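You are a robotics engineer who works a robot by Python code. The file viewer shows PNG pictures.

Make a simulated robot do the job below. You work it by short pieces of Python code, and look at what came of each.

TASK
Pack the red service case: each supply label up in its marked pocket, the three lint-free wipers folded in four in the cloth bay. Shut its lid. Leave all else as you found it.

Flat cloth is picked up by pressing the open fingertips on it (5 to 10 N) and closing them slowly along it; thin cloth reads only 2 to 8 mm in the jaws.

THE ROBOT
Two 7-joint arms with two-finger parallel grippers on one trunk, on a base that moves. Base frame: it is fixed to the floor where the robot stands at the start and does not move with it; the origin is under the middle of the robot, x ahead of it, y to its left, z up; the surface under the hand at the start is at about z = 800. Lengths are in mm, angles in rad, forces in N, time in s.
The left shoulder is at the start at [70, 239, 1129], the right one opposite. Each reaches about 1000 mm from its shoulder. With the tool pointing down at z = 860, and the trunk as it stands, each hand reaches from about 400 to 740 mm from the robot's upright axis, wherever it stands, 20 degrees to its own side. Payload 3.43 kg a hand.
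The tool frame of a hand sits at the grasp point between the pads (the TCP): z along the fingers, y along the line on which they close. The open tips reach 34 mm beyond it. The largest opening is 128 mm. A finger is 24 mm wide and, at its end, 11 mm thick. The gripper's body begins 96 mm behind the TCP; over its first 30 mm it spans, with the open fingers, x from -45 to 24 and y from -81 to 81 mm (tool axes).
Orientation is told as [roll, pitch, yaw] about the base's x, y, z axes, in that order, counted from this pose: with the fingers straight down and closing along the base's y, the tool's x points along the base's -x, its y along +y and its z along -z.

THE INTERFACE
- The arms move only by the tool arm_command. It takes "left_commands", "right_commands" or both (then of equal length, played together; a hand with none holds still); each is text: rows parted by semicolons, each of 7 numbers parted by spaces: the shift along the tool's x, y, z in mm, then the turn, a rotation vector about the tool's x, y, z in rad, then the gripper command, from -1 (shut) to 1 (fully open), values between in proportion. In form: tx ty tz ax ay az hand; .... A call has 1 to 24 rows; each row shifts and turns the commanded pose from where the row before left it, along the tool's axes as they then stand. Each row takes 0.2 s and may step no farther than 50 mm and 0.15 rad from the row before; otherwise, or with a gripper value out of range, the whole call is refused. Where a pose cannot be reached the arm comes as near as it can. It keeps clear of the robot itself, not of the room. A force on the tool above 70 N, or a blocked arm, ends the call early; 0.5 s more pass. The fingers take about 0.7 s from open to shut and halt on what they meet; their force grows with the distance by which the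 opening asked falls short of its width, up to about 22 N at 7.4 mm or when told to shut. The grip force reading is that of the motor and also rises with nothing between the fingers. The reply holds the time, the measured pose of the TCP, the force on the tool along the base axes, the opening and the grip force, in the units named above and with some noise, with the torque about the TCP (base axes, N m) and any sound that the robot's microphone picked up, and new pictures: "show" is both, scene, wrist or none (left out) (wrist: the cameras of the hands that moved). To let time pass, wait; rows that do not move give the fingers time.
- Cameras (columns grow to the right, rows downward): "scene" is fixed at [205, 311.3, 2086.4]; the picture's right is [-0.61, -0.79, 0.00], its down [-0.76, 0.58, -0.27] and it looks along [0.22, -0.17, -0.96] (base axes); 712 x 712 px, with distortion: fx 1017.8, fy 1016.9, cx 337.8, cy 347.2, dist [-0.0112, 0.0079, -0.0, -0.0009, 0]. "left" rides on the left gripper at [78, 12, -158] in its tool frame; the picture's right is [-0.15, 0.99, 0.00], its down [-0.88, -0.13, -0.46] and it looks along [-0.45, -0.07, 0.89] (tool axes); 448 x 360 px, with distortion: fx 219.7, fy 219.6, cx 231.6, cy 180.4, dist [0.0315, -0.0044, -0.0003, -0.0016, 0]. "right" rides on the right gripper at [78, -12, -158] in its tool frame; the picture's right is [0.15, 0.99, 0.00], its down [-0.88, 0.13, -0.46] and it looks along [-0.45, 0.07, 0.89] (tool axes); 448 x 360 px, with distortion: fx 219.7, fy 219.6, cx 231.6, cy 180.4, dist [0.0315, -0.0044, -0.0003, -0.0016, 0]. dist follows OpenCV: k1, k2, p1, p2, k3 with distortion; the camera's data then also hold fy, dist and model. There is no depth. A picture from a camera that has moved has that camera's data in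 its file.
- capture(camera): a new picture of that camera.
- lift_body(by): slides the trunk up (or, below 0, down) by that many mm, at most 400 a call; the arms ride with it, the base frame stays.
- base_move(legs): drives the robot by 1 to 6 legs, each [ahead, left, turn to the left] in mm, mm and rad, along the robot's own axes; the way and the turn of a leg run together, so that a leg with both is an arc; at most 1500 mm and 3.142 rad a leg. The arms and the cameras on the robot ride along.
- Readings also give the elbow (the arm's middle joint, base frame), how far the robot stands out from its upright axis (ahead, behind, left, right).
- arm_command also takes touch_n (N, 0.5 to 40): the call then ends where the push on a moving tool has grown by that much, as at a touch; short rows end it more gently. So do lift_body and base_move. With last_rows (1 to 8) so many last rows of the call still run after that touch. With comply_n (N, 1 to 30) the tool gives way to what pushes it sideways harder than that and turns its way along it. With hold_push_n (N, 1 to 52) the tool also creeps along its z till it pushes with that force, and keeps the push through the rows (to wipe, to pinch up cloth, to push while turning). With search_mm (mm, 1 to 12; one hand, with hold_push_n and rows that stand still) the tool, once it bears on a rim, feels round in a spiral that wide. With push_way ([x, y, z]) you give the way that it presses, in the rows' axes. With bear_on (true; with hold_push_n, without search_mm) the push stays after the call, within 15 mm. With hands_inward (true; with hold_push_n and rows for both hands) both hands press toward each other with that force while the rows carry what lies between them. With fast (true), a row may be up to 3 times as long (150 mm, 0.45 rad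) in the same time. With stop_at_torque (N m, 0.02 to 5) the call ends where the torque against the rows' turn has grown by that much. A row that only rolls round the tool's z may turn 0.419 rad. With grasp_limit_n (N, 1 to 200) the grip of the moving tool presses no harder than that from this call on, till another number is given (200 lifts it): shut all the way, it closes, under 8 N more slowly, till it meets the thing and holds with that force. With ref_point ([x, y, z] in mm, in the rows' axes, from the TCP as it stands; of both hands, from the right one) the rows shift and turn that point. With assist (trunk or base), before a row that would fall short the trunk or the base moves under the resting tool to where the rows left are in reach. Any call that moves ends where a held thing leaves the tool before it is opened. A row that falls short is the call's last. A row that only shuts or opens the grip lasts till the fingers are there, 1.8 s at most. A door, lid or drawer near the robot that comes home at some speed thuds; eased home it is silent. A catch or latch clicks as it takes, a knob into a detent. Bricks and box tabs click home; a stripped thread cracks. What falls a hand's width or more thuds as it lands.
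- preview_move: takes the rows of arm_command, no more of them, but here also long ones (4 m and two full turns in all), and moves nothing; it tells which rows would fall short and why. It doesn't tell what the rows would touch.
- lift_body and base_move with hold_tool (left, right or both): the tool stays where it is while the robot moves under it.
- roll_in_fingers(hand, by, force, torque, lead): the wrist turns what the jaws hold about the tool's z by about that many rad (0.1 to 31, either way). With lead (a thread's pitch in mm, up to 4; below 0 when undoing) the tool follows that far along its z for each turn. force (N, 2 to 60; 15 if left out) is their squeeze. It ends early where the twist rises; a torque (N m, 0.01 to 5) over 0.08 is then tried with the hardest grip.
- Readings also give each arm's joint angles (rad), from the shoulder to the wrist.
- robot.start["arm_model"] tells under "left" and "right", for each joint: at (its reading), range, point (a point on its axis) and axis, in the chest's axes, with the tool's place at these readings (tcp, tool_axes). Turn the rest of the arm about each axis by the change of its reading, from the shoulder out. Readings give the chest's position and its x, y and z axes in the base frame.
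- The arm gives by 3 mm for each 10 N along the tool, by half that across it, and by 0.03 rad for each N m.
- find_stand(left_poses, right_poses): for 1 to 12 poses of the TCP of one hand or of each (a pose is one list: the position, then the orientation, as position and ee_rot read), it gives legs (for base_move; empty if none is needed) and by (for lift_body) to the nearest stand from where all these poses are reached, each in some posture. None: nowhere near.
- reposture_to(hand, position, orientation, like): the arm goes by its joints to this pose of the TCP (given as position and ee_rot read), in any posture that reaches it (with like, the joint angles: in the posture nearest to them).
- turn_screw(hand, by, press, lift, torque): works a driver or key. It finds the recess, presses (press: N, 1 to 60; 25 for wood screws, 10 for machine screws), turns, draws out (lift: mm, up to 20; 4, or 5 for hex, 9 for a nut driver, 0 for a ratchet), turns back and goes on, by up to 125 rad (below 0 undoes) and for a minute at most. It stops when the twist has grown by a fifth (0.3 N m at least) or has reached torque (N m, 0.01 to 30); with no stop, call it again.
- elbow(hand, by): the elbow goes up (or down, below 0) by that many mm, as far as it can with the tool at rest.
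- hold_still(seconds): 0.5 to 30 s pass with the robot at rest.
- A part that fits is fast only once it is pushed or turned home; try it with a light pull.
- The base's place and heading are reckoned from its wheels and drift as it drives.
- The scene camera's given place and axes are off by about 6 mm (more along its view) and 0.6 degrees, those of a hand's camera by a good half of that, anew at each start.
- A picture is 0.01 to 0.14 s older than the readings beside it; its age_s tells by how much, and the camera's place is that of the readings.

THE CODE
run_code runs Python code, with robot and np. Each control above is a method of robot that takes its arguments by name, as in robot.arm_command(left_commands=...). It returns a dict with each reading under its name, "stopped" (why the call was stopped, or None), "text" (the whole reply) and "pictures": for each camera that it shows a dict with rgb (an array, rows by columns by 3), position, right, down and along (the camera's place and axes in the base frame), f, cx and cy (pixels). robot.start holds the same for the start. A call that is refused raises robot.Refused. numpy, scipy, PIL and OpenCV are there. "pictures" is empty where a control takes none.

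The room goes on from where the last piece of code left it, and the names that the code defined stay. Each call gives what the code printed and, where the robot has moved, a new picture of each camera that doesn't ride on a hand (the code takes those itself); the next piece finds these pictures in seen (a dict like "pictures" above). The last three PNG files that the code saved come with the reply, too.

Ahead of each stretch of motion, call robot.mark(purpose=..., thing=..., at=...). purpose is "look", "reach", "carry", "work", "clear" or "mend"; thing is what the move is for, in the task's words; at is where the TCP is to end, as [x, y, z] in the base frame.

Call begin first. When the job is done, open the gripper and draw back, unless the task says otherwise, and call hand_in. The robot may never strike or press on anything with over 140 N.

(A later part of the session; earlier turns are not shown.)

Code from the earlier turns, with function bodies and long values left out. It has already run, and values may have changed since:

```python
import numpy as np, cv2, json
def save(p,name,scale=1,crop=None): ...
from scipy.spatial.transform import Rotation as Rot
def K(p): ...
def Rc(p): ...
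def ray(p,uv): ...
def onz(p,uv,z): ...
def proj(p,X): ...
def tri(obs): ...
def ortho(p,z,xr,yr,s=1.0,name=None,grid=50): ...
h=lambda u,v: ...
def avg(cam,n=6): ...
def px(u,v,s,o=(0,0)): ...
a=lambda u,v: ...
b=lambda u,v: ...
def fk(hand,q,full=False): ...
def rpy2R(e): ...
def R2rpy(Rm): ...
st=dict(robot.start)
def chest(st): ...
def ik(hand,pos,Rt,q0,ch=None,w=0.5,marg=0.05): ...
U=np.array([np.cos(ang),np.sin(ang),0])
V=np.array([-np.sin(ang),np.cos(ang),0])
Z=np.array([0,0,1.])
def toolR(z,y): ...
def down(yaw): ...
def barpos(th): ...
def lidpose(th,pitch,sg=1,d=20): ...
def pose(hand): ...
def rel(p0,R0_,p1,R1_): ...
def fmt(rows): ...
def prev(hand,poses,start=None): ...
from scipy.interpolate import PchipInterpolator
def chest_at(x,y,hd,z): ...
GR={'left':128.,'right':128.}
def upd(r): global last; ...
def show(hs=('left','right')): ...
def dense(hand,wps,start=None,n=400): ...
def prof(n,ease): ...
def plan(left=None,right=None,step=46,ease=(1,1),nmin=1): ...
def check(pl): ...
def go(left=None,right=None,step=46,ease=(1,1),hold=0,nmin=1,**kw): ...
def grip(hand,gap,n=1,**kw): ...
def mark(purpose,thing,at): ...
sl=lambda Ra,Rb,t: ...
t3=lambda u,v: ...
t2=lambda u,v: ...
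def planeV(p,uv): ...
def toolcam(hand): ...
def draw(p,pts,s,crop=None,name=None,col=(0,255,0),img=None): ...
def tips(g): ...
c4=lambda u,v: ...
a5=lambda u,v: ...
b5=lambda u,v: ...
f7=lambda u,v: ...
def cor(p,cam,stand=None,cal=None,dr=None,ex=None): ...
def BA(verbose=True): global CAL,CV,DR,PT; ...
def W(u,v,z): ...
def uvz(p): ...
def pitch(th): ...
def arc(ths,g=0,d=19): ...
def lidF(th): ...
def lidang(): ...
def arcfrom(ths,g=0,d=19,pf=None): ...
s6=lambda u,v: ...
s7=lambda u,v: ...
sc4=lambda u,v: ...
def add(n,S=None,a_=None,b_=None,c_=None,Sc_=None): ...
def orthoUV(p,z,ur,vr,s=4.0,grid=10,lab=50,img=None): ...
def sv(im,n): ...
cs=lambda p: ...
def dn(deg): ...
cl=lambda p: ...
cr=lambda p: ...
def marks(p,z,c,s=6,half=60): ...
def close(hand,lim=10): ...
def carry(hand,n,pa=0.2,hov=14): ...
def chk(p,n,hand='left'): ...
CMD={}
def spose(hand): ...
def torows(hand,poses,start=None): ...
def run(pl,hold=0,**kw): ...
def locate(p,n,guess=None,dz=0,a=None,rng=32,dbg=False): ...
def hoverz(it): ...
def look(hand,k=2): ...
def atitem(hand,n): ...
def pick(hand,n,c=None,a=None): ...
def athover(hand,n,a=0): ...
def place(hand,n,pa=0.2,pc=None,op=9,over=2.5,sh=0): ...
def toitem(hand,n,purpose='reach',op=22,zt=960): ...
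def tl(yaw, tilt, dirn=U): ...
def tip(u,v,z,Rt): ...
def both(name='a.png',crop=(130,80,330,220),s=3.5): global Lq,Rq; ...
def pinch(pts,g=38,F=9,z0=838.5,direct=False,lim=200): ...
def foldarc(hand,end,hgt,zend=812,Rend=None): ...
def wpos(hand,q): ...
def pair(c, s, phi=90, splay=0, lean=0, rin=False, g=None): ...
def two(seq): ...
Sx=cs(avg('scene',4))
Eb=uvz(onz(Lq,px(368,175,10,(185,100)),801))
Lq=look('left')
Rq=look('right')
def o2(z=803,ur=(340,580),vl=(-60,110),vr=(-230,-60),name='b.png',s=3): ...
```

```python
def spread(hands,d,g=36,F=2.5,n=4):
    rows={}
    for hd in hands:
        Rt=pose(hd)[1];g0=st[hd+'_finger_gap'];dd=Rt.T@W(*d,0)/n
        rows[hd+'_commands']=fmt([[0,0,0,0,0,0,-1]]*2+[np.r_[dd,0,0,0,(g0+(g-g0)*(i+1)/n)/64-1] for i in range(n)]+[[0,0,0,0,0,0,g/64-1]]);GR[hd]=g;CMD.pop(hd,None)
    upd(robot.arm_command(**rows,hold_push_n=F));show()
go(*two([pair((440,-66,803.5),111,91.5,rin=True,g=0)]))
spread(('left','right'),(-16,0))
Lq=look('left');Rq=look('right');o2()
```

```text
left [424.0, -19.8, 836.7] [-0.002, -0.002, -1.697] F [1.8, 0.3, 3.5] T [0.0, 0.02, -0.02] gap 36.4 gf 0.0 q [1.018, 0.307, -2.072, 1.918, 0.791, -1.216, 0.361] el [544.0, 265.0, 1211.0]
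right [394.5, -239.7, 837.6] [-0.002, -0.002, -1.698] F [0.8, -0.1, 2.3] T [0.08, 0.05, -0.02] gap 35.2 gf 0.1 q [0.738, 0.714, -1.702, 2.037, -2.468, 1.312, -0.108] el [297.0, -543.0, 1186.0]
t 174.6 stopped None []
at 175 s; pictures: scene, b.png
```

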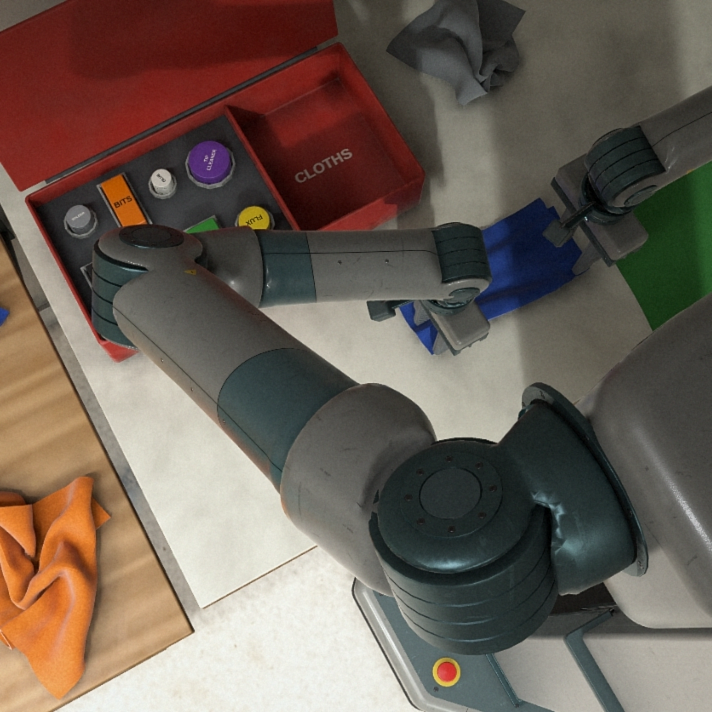

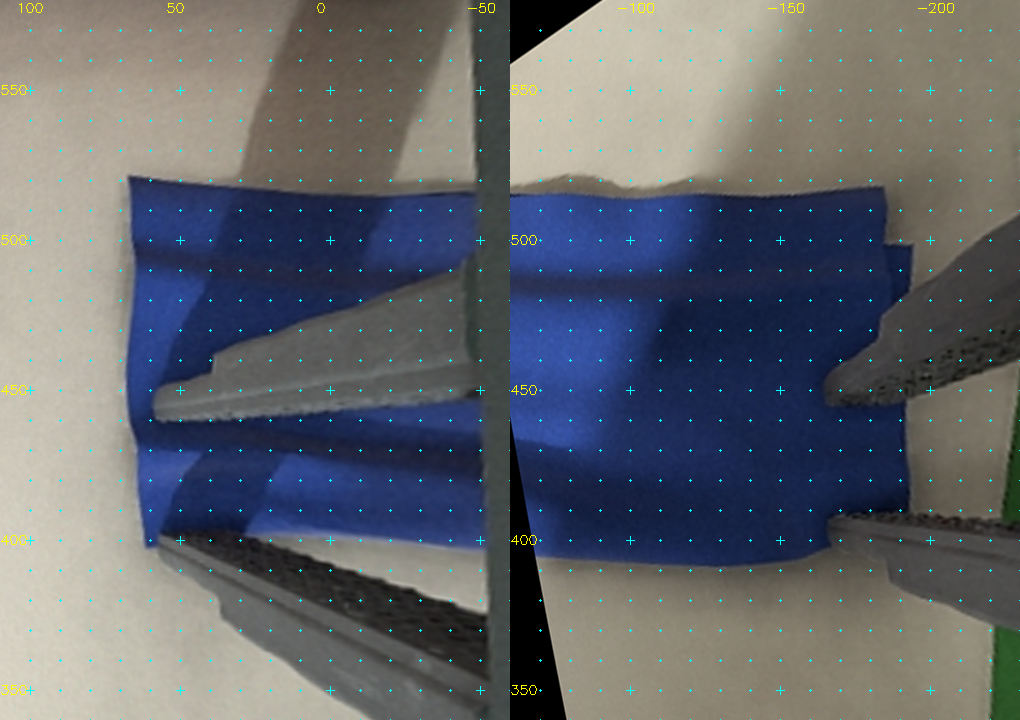

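```python
def approach2(c,s,splay,phi=180,g=64,zh=835):
    cL=uvz(pose('left')[0]);cR=uvz(pose('right')[0]);RL=pose('left')[1];RR=pose('right')[1]
    E=pair((c[0],c[1],zh),s,phi,splay,g=g);eL=uvz(E['left'][0]);eR=uvz(E['right'][0])
    Lw=[(W(cL[0],cL[1],866),RL,GR['left']),(W(cL[0]*.5+eL[0]*.5-8,cL[1]*.7+eL[1]*.3,885),sl(RL,E['left'][1],.6),g),(W(eL[0]-4,cL[1]*.25+eL[1]*.75,882),sl(RL,E['left'][1],.95),g),E['left']]
    Rw=[(W(cR[0],cR[1],866),RR,GR['right']),(W(cR[0]*.35+eR[0]*.65+8,cR[1]*.7+eR[1]*.3,885),sl(RR,E['right'][1],.6),g),(W(eR[0]+4,cR[1]*.25+eR[1]*.75,882),sl(RR,E['right'][1],.95),g),E['right']]
    return Lw,Rw
for s_,sp in[(50,0),(50,4),(45,4),(45,8),(42,8),(42,12)]:
    print(s_,sp,check(plan(*approach2((447,-62),s_,sp)))[1][:330])
```

```text
50 0 every row is in reach
50 4 every row is in reach
45 4 every row is in reach
45 8 every row is in reach
42 8 every row is in reach
42 12 every row is in reach
at 175 s; pictures: scene
```

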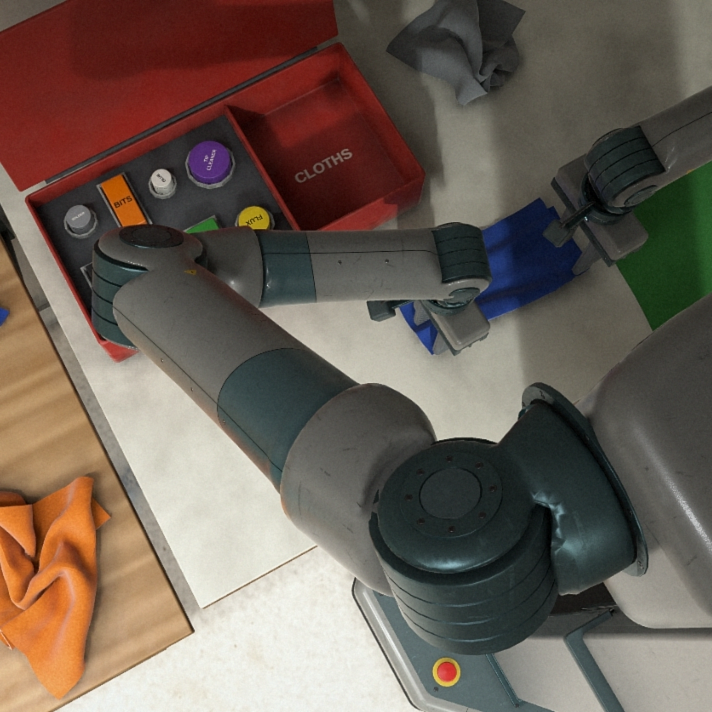

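```python
def pair(c,s,phi=90,splay=0,lean=0,rin=False,g=None):
    e=U*np.cos(np.radians(phi))+V*np.sin(np.radians(phi));n=np.cross(Z,e);out={}
    Rl=Rot.from_rotvec(np.cross(Z,n)*np.radians(lean)).as_matrix();sp=splay if np.ndim(splay) else (splay,splay)
    for (hd,sg),a_ in zip((('left',1),('right',-1)),sp):
        Rt=dn(phi-180) if (hd=='left' or rin) else dn(phi)
        Rt=Rl@Rot.from_rotvec(np.cross(Z,e*sg)*np.radians(a_)).as_matrix()@Rt
        out[hd]=(W(*c)+e*s*sg-Rt[:,2]*34,Rt,g)
    return out
def bodygap(pl):
    # least distance between the two grippers (body, wrist, camera) along a plan
    g=np.array([[x,y,z] for x in(-45,-22,0,24) for y in np.linspace(-81,81,13) for z in(-96,-126,-160)]+[[45*np.cos(t),45*np.sin(t),z] for t in np.linspace(0,6.28,16) for z in(-190,-236,-270)]+[[x,y,z] for x in(60,105) for y in(-35,0,35) for z in(-140,-185)]+[[x,y,z] for x in(-12,12) for y in(-50,0,50) for z in(34,-20,-70)])
    from scipy.spatial.distance import cdist
    return [round(cdist(a_[0]+g@a_[1].T,b_[0]+g@b_[1].T).min()) for a_,b_ in zip(pl['left'],pl['right'])]
w=approach2((450,-62),42,(10,2));print(bodygap(plan(*w)))
mark('reach','blue wiper',W(408,-62,837))
go(*w);show()
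Lq=look('left');Rq=look('right');Sx=cs(seen['scene'] if False else avg('scene',2))
sv(np.vstack([orthoUV(p_,803,(370,540),(-230,110),3,grid=10) for p_ in(Lq,Rq,Sx)]),'b.png')
```

```text
[73, 67, 62, 61, 67, 54, 48, 35, 18, 13, 15, 19, 22, 22]
left [387.0, -122.8, 867.2] [0.0, -0.176, -0.152] F [0.6, 0.7, -0.9] T [-0.13, 0.07, -0.03] gap 63.6 gf 0.0 q [0.628, 0.145, -1.667, 1.899, 0.438, -1.695, 1.737] el [437.0, 209.0, 1096.0]
right [477.4, -136.6, 868.4] [-0.002, -0.035, 2.991] F [0.4, -0.5, 0.2] T [0.09, 0.09, 0.0] gap 63.2 gf 0.2 q [0.579, 0.412, -1.274, 1.857, -2.438, 1.642, 1.267] el [316.0, -431.0, 1110.0]
t 177.9 stopped None []
at 178 s; pictures: scene, b.png
```

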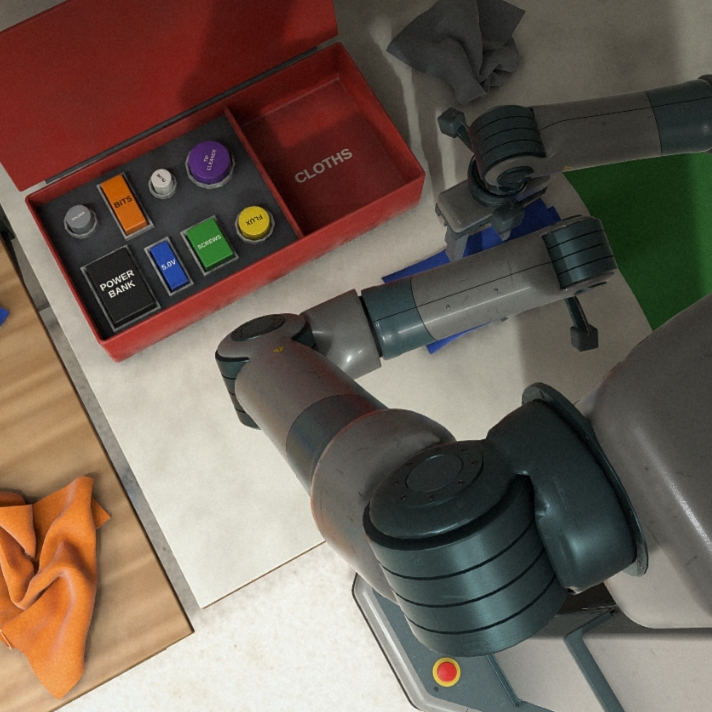

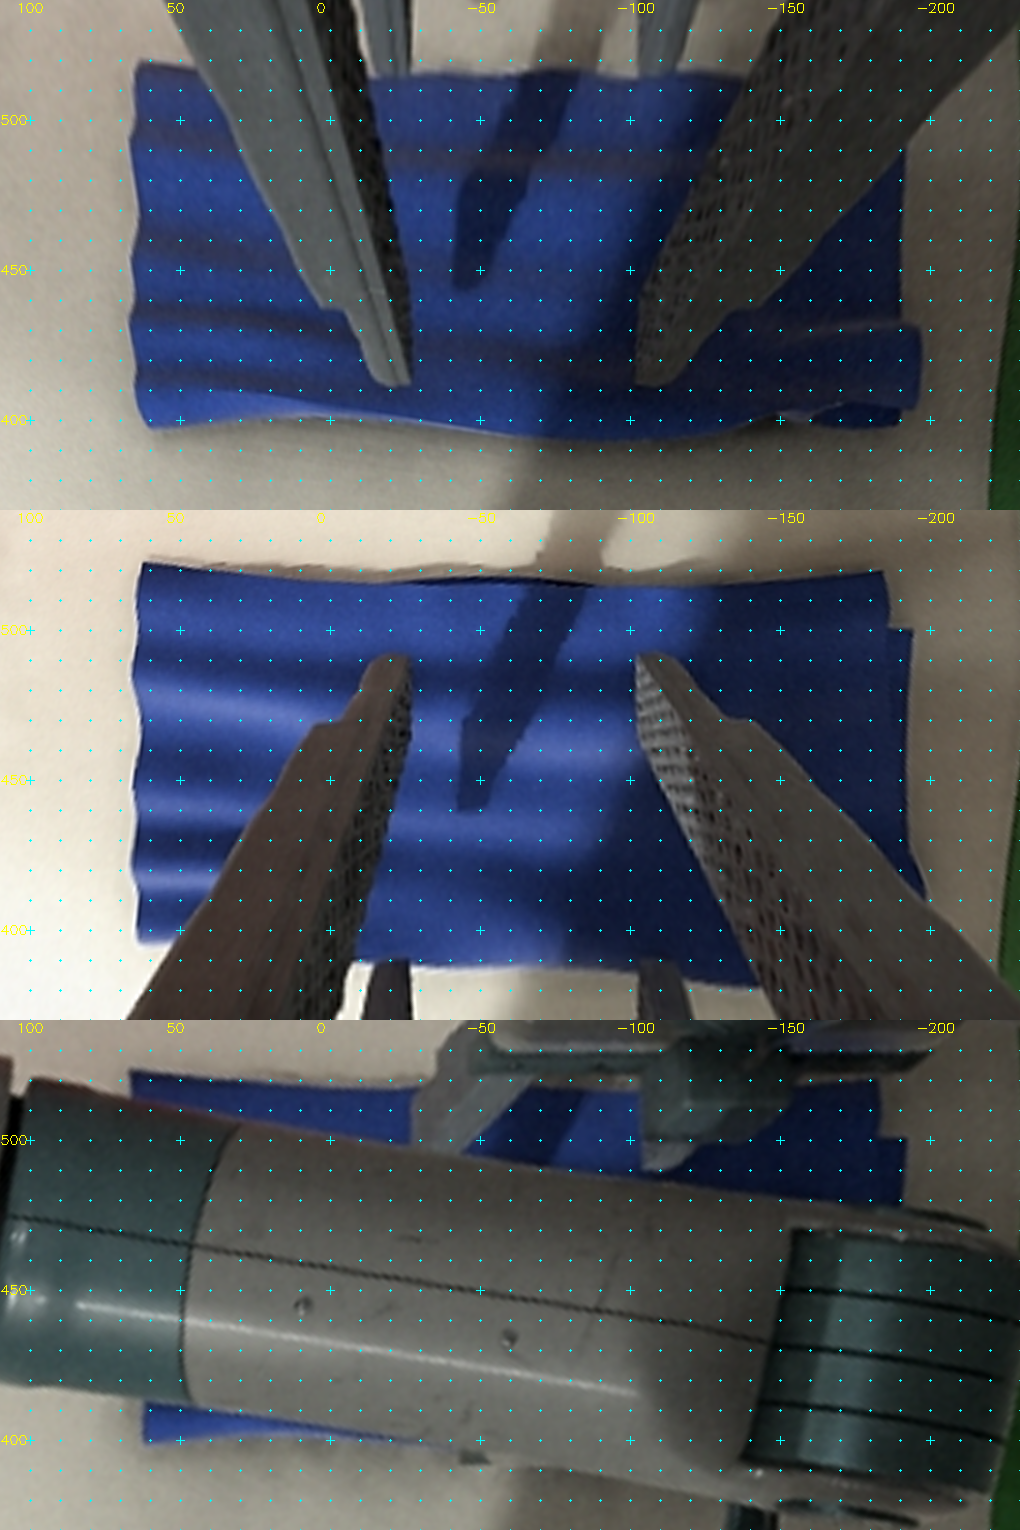

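```python
def pinchP(Pp,g=64,F=8,stepg=6,tail=1):
    go(*two([Pp]),step=24,nmin=2)
    gs=[g]*3+list(np.arange(g-stepg,13,-stepg))+[0]*tail;rows={}
    for hd in Pp:
        rows[hd+'_commands']=fmt([[0,0,0,0,0,0,gg/64-1] for gg in gs]);GR[hd]=0;CMD.pop(hd,None)
    upd(robot.arm_command(**rows,hold_push_n=F));brief()
def brief():
    print('t',st['time_s'],[(hd,uvz(pose(hd)[0]+pose(hd)[1][:,2]*34).tolist(),'gap',st[hd+'_finger_gap'],'gf',st[hd+'_grip_force'],st[hd+'_ft_force']) for hd in('left','right')],st['stopped'])
pinchP(pair((454,-62.5,806.5),46,180,(6,2),g=64))
both(crop=(130,90,330,230))
```

```text
t 186.4 [('left', [408.9, -63.2, 803.1], 'gap', 7.2, 'gf', 4.6, [0.4, 0.9, 8.3]), ('right', [499.7, -60.6, 802.6], 'gap', 3.8, 'gf', 22.0, [-0.9, 0.3, 8.4])] None
at 186 s; pictures: scene, a.png
```

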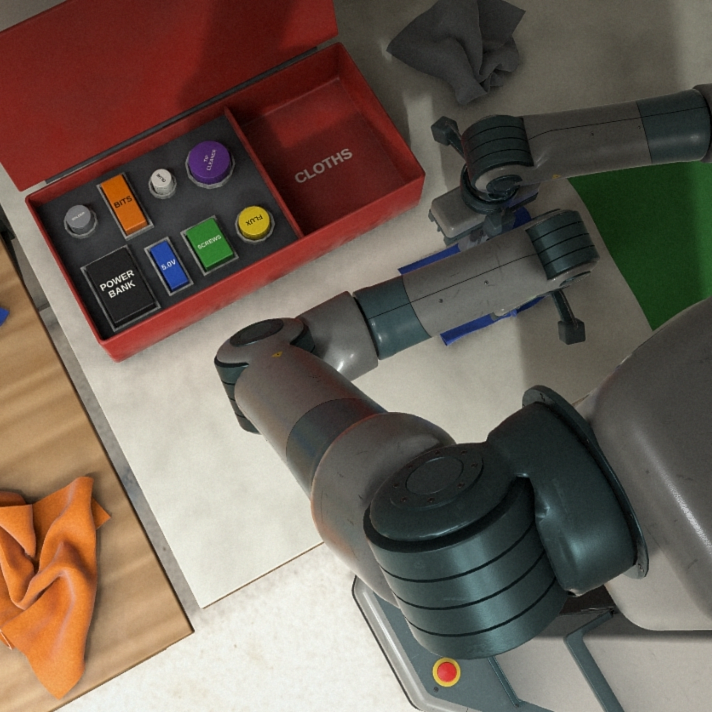

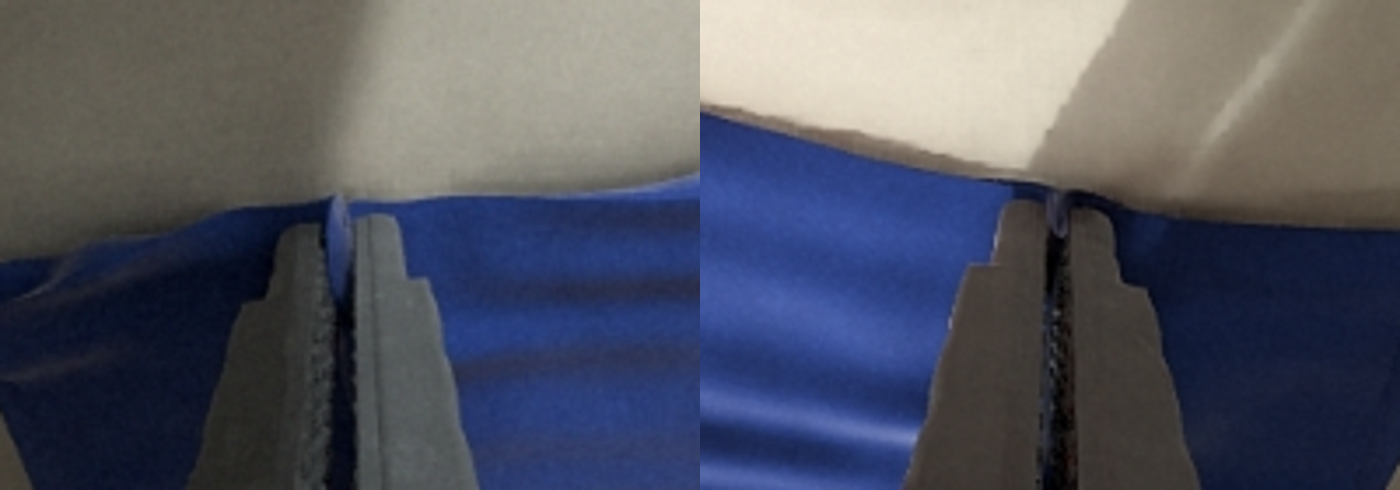

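```python
sv(np.vstack([orthoUV(p_,803,(370,540),(-200,80),3,grid=10) for p_ in(Lq,Rq)]),'b.png')
mark('work','blue wiper',W(408,-62,950))
P2=lambda c,phi=180,lean=0,s=46.5,sp=(6,2):pair(c,s,phi,sp,lean,g=0)
pl={hd:[P2((454,-62,z))[hd] for z in(805,806,806,810,820,832,840)] for hd in('left','right')}
run(pl);brief()
both(crop=(110,60,350,230),s=3)
```

```text
t 188.4 [('left', [407.3, -61.2, 836.9], 'gap', 3.2, 'gf', 21.7, [1.0, -0.1, -1.3]), ('right', [500.6, -63.9, 837.2], 'gap', 3.6, 'gf', 22.4, [-0.4, -0.8, 0.2])] None
at 188 s; pictures: scene, b.png, a.png
```

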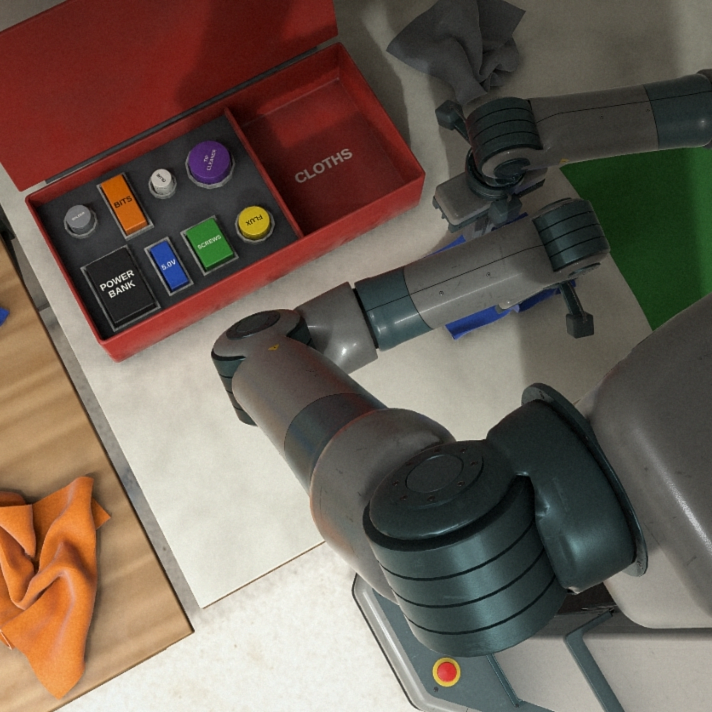

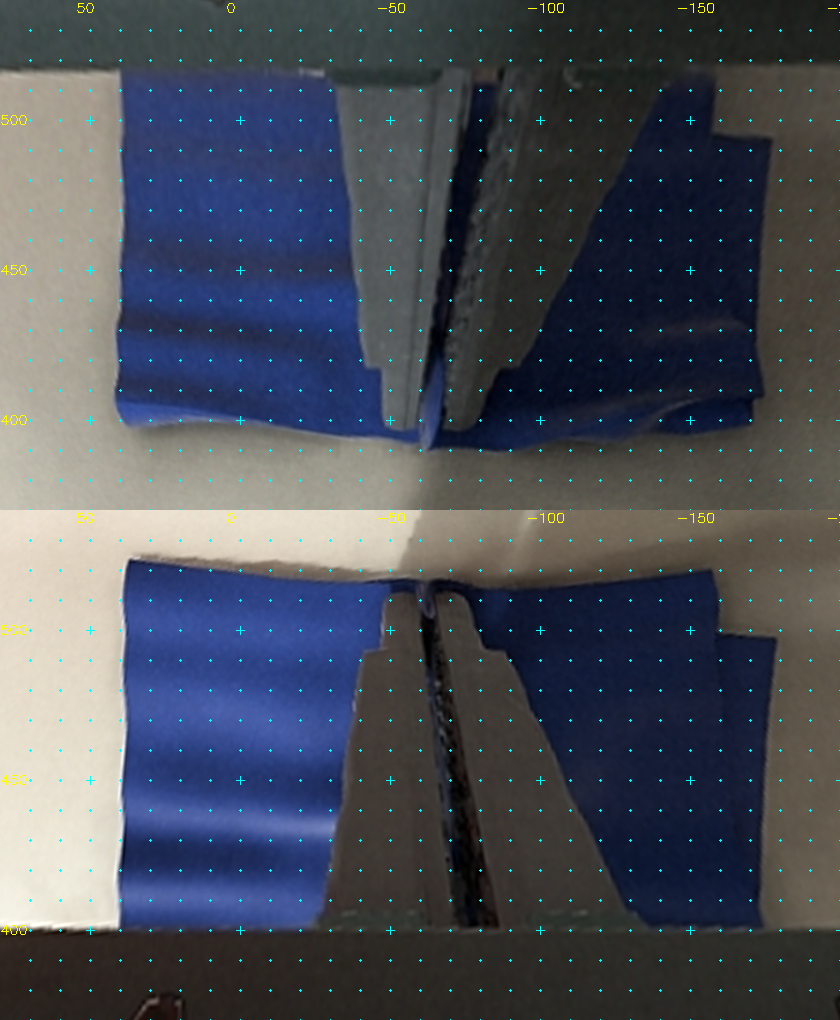

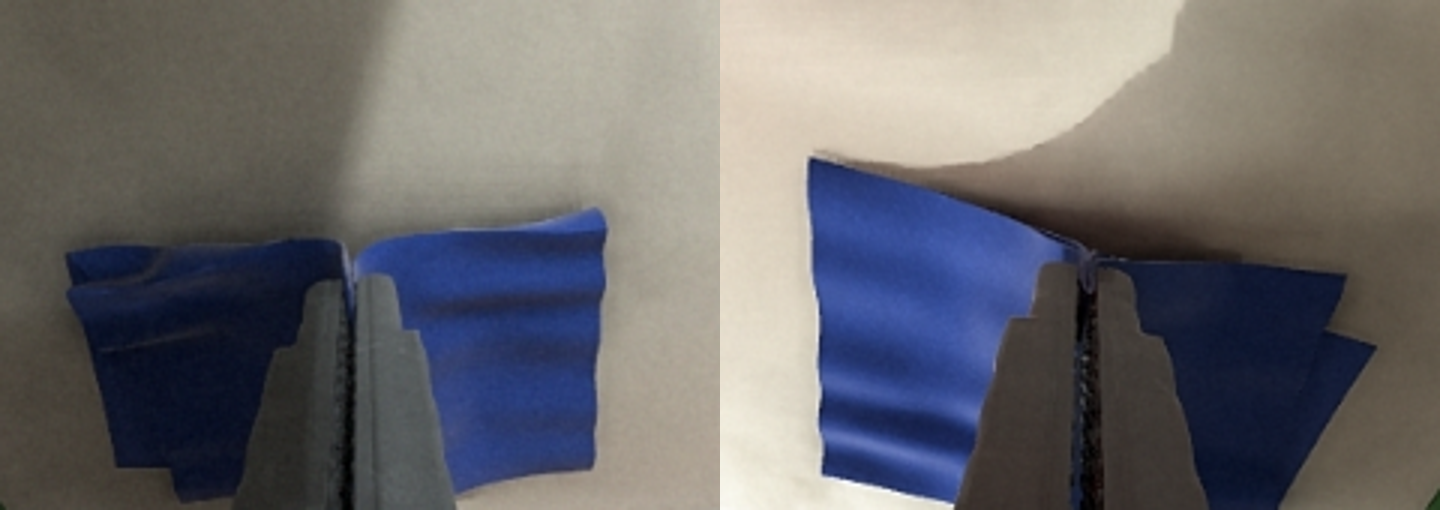

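```python
def pairpath(keys,fn,step=36,ease=(1,1)):
    k=np.array(keys,float);d=np.linalg.norm(np.diff(k*np.r_[1,1,1,5.8,5.8,[1]*(k.shape[1]-5)],axis=0),axis=1)+1e-3;t=np.r_[0,np.cumsum(d)]
    kk=PchipInterpolator(t,k)(np.linspace(0,t[-1],200));Ps=[fn(x) for x in kk]
    c=np.array([max(max(np.linalg.norm(b_[hd][0]-a_[hd][0]),330*Rot.from_matrix(a_[hd][1].T@b_[hd][1]).magnitude()) for hd in a_) for a_,b_ in zip(Ps[:-1],Ps[1:])]);c=np.r_[0,np.cumsum(c+1e-6)]
    n=1
    while np.diff(np.r_[0,prof(n,ease)]).max()*c[-1]>step: n+=1
    xs=np.array([np.interp(prof(n,ease)*c[-1],c,kk[:,j]) for j in range(k.shape[1])]).T
    Q=[fn(x) for x in xs];return {hd:[q[hd] for q in Q] for hd in Q[0]}
def f2(x,s=46.5): return pair(x[:3],s,x[3],(6,3),x[4],g=0)
def safe(pl,**kw):
    n,t=check(pl);print(n,t[:300],'gap',min(bodygap(pl)))
    if 'every row is in reach' not in t: raise RuntimeError('out of reach')
    return run(pl,**kw)
k1=[(454,-62,837,180,0),(454,-62,915,180,0),(490,-45,1000,160,3),(540,-15,1035,138,5)]
k2=[k1[-1],(620,35,1040,108,8),(700,57,1030,92,10),(745,57,985,90,12),(765,57,930,90,12),(700,57,865,90,12),(650,57,812,90,12)]
pl=pairpath(k1+k2[1:],f2);print(check(pl),min(bodygap(pl)))
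mark('carry','blue wiper',W(650,103,846))
safe(pairpath(k1,f2));brief();show()
both(crop=(110,60,350,230),s=3)
```

```text
(27, 'every row is in reach') 24
11 every row is in reach gap 24
t 191.3 [('left', [504.7, 16.2, 1035.1], 'gap', 3.2, 'gf', 21.9, [0.6, 0.1, -1.0]), ('right', [575.6, -45.6, 1034.1], 'gap', 3.6, 'gf', 21.7, [-0.2, 0.1, 0.2])] None
left [496.7, -60.5, 1068.8] [0.092, -0.101, -0.892] F [0.6, 0.1, -1.0] T [-0.09, 0.03, 0.0] gap 3.2 gf 21.9 q [1.26, 0.311, -1.686, 2.206, 1.075, -1.628, 1.175] el [593.0, 256.0, 1313.0]
right [560.7, -136.3, 1067.9] [-0.086, -0.051, 2.258] F [-0.2, 0.1, 0.2] T [0.03, 0.02, 0.05] gap 3.6 gf 21.7 q [0.976, 0.443, -1.227, 2.021, -2.044, 1.742, 2.147] el [420.0, -461.0, 1229.0]
t 191.3 stopped None []
at 192 s; pictures: scene, a.png
```

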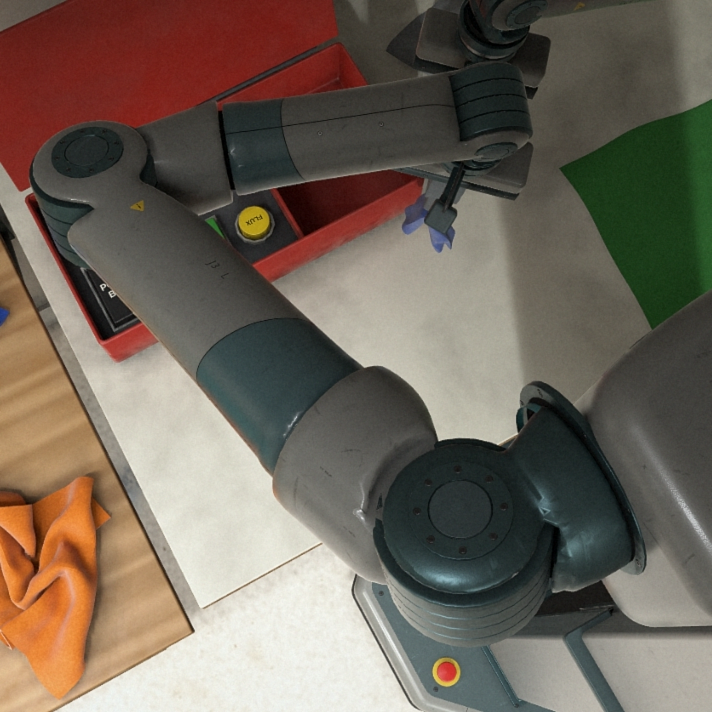

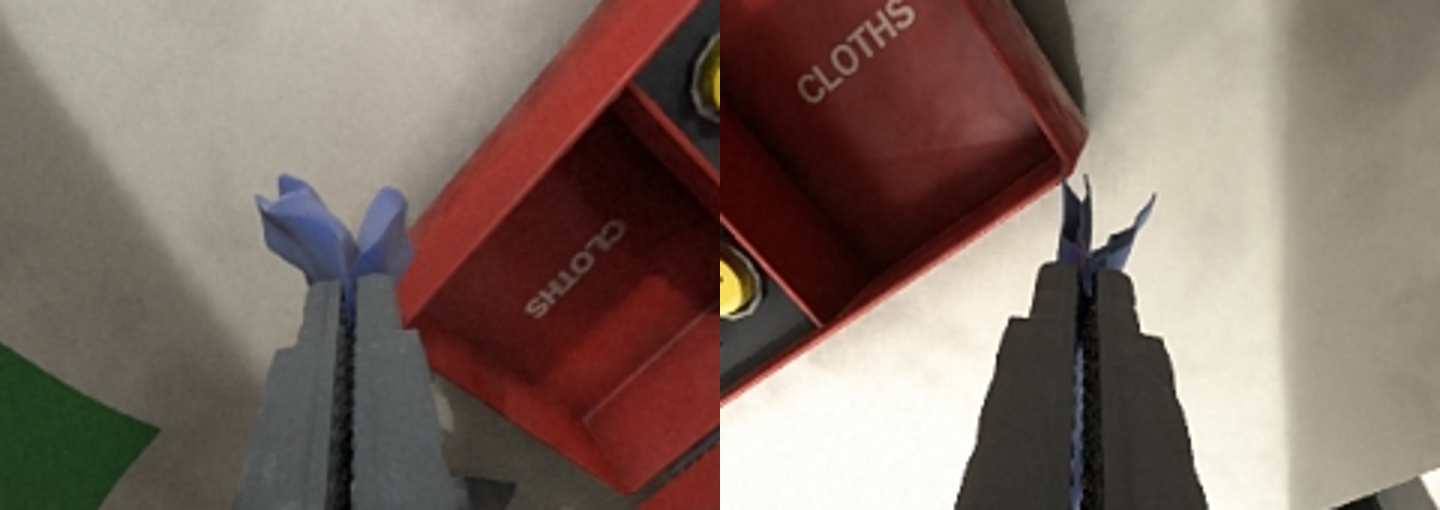

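```python
k2=[k1[-1],(620,35,1038,108,9),(700,57,1025,92,14),(765,57,975,90,20),(783,57,925,90,20),(772,57,902,90,20),(738,57,884,90,18),(698,57,850,90,14),(664,57,815,90,10)]
ka,kb=k2[:5],k2[4:]
pl=pairpath(k2,f2);print(check(pl))
pa=pairpath(ka,f2,40,(1,0));pb=pairpath(kb,f2,18,(0,1))
safe({hd:pa[hd]+pb[hd] for hd in pa});brief();show()
both(crop=(60,40,400,260),s=2.1)
o2(812,(570,830),(20,170),(-60,90))
```

```text
(18, 'every row is in reach')
21 every row is in reach gap 24
t 196.4 [('left', [666.2, 102.1, 817.0], 'gap', 4.4, 'gf', 22.0, [2.9, 0.1, 5.1]), ('right', [663.9, 11.2, 815.9], 'gap', 4.0, 'gf', 21.8, [1.0, 0.4, 3.2])] None
left [668.5, 3.7, 850.2] [0.185, -0.11, -1.745] F [2.9, 0.1, 5.1] T [-0.16, -0.2, -0.06] gap 4.4 gf 22.0 q [1.091, 0.452, -1.866, 1.541, 0.918, -0.935, -0.209] el [556.0, 321.0, 1252.0]
right [651.7, -91.3, 849.3] [-0.174, -0.051, 1.426] F [1.0, 0.4, 3.2] T [-0.08, -0.04, 0.0] gap 4.0 gf 21.8 q [0.723, 0.197, -1.26, 1.393, -2.534, 1.374, 2.67] el [389.0, -352.0, 1131.0]
t 196.4 stopped None []
at 196 s; pictures: scene, a.png, b.png
```

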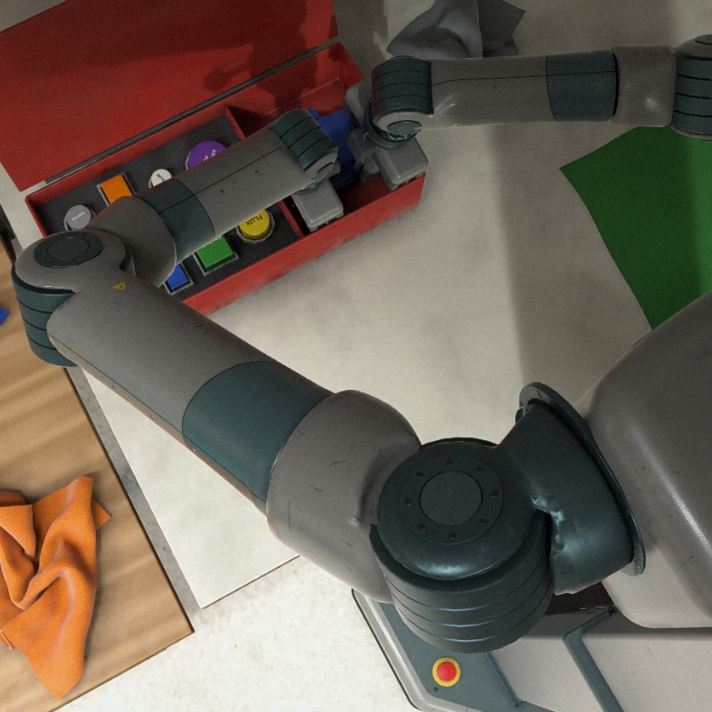

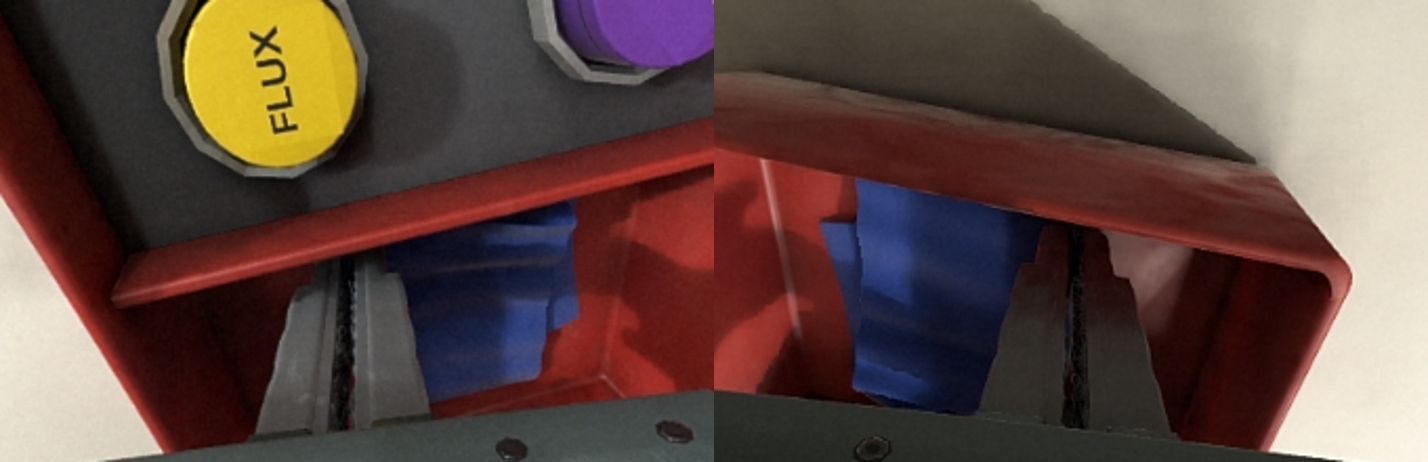

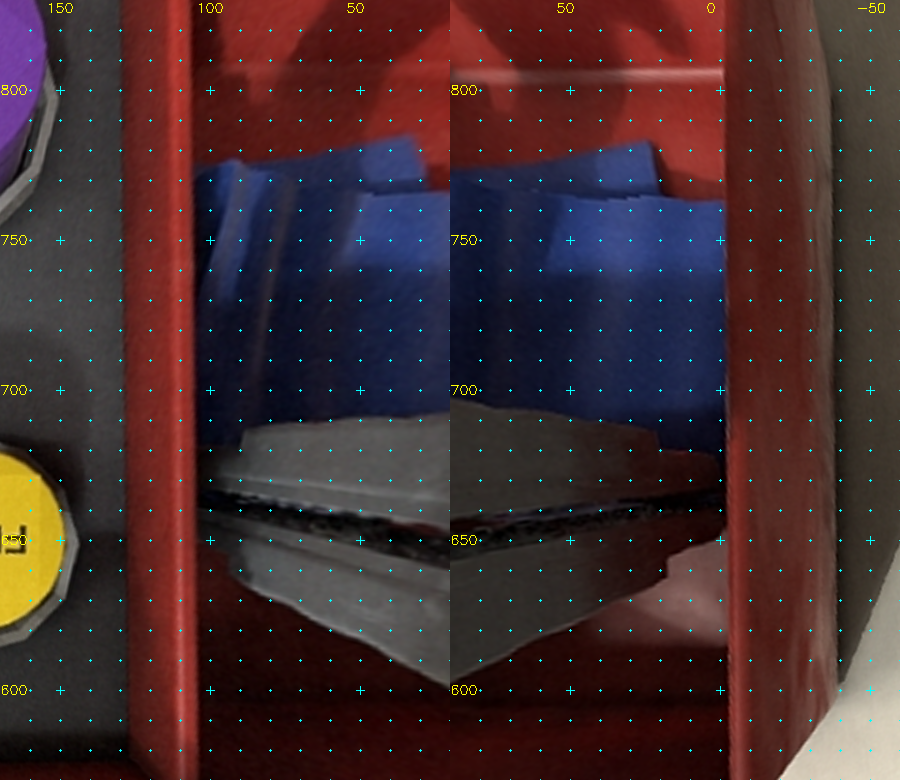

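```python
def release_bay(u0,z0,lean=10):
    mark('clear','wiper in the cloth bay',W(u0-30,103,960))
    ks=[(u0-3,z0+2,lean,14),(u0-13,z0+5,lean*.6,32),(u0-25,z0+6,lean*.3,32),(u0-34,z0+8,0,32),(u0-35,z0+25,0,32),(u0-32,z0+65,0,32),(u0-28,z0+100,0,32)]
    Q=[pair((u,57,z),46.5,90,(6,3),l,g=g) for u,z,l,g in ks]
    return safe({hd:[q[hd] for q in Q] for hd in Q[0]})
release_bay(664,816);brief()
both(crop=(60,40,400,260),s=2.1)
o2(815,(570,830),(-40,170),(-60,150))
```

```text
7 every row is in reach gap 24
t 199.0 [('left', [636.0, 102.7, 916.1], 'gap', 32.4, 'gf', 0.1, [0.2, 0.2, -1.3]), ('right', [635.7, 9.7, 915.7], 'gap', 32.0, 'gf', 0.0, [-0.2, 0.0, 0.1])] None
at 199 s; pictures: scene, a.png, b.png
```

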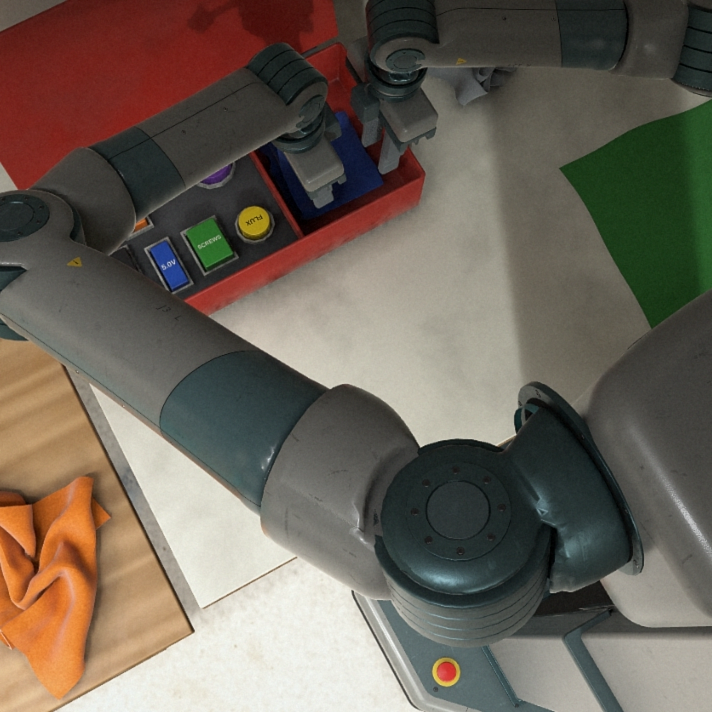

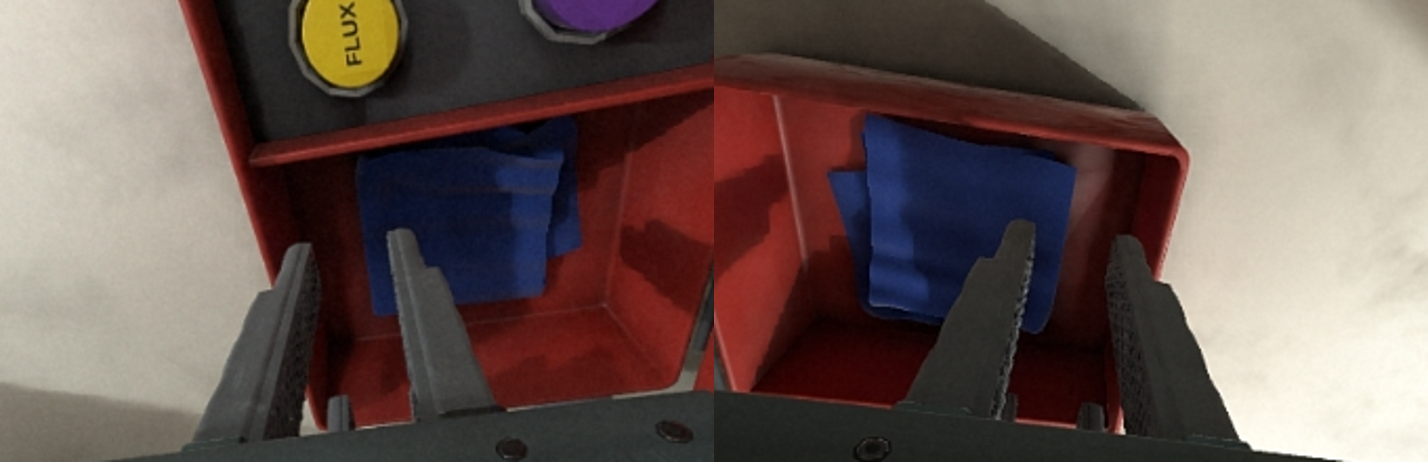

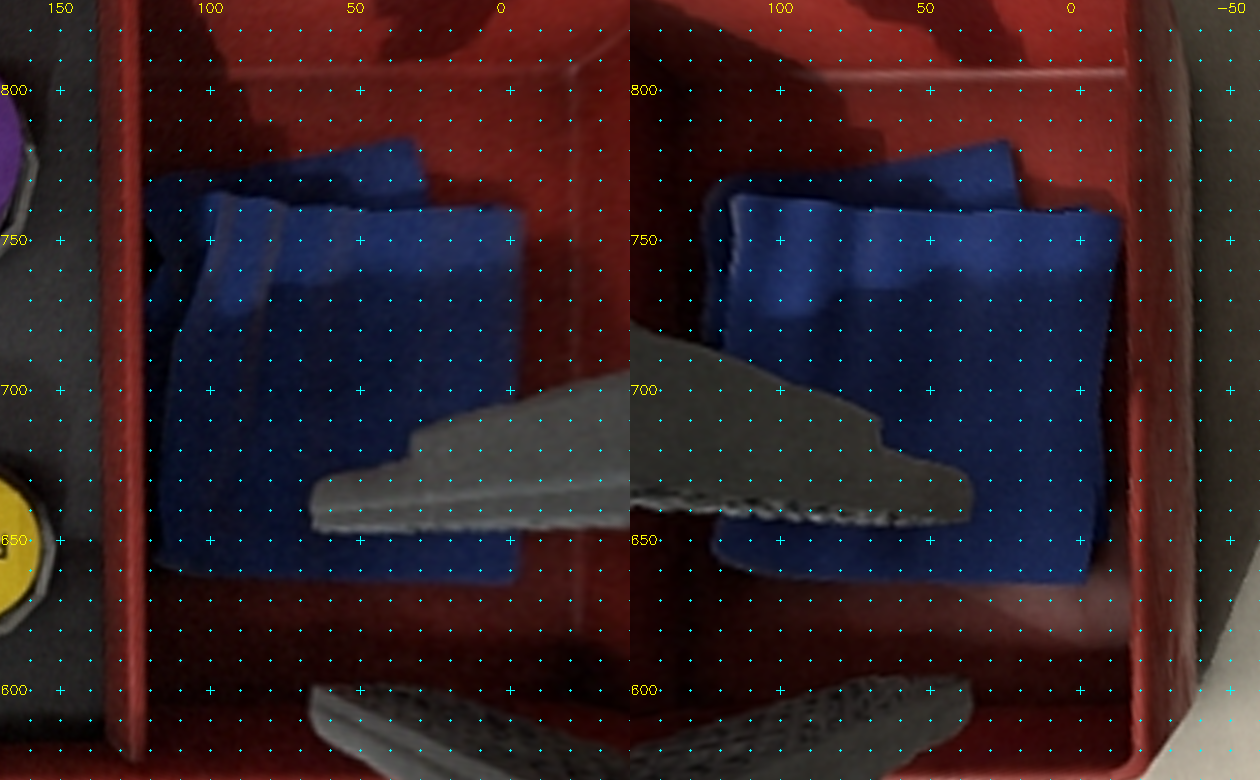

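```python
def to_flat(L_,R_,yaw=-90,g=50,zh=866):
    cL=uvz(pose('left')[0]);cR=uvz(pose('right')[0]);RL=pose('left')[1];RR=pose('right')[1]
    f=lambda a_,b_,t:np.array(a_[:2])*(1-t)+np.array(b_)*t
    Lw=[(W(*f(cL,L_,.2),962),dn(-90),g),(W(*f(cL,L_,.5),950),dn(-90),g),(W(*f(cL,L_,.85),905),dn(yaw),g),(W(*L_,zh),dn(yaw),g)]
    Rw=[(W(*f(cR,R_,.3),965),dn(-255),g),(W(*f(cR,R_,.6),955),dn(-205),g),(W(*f(cR,R_,.85),920),dn(-140),g),(W(*f(cR,R_,.98),885),dn(-100),g),(W(*R_,zh),dn(yaw),g)]
    return Lw,Rw
w=to_flat((415,-240),(402,-463),-93.3,zh=890);pl=plan(*w);print(check(pl),bodygap(pl))
mark('reach','green wiper',W(415,-240,836))
safe(pl);show()
Lq=look('left');Rq=look('right')
o2(801,(230,600),(-400,-180),(-850,-330),s=2);save(Rq,'a.png',2)
```

```text
(26, 'every row is in reach') [34, 50, 66, 81, 85, 87, 90, 92, 95, 97, 101, 105, 110, 114, 112, 111, 112, 107, 98, 90, 83, 78, 75, 73, 74, 75]
26 every row is in reach gap 34
left [373.5, -300.9, 888.3] [-0.002, 0.007, -1.78] F [0.0, 0.5, -1.2] T [-0.09, 0.0, 0.0] gap 48.4 gf 0.1 q [1.004, -0.321, -1.934, 1.377, 1.061, -1.337, 0.237] el [485.0, 5.0, 1221.0]
right [326.5, -519.5, 890.1] [-0.002, 0.004, -1.78] F [0.1, -0.6, 0.2] T [0.13, 0.03, -0.01] gap 49.2 gf 0.1 q [0.784, 1.36, -1.7, 2.04, -2.241, 0.894, -0.581] el [129.0, -674.0, 1355.0]
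t 206.0 stopped None []
at 206 s; pictures: scene, b.png, a.png
```

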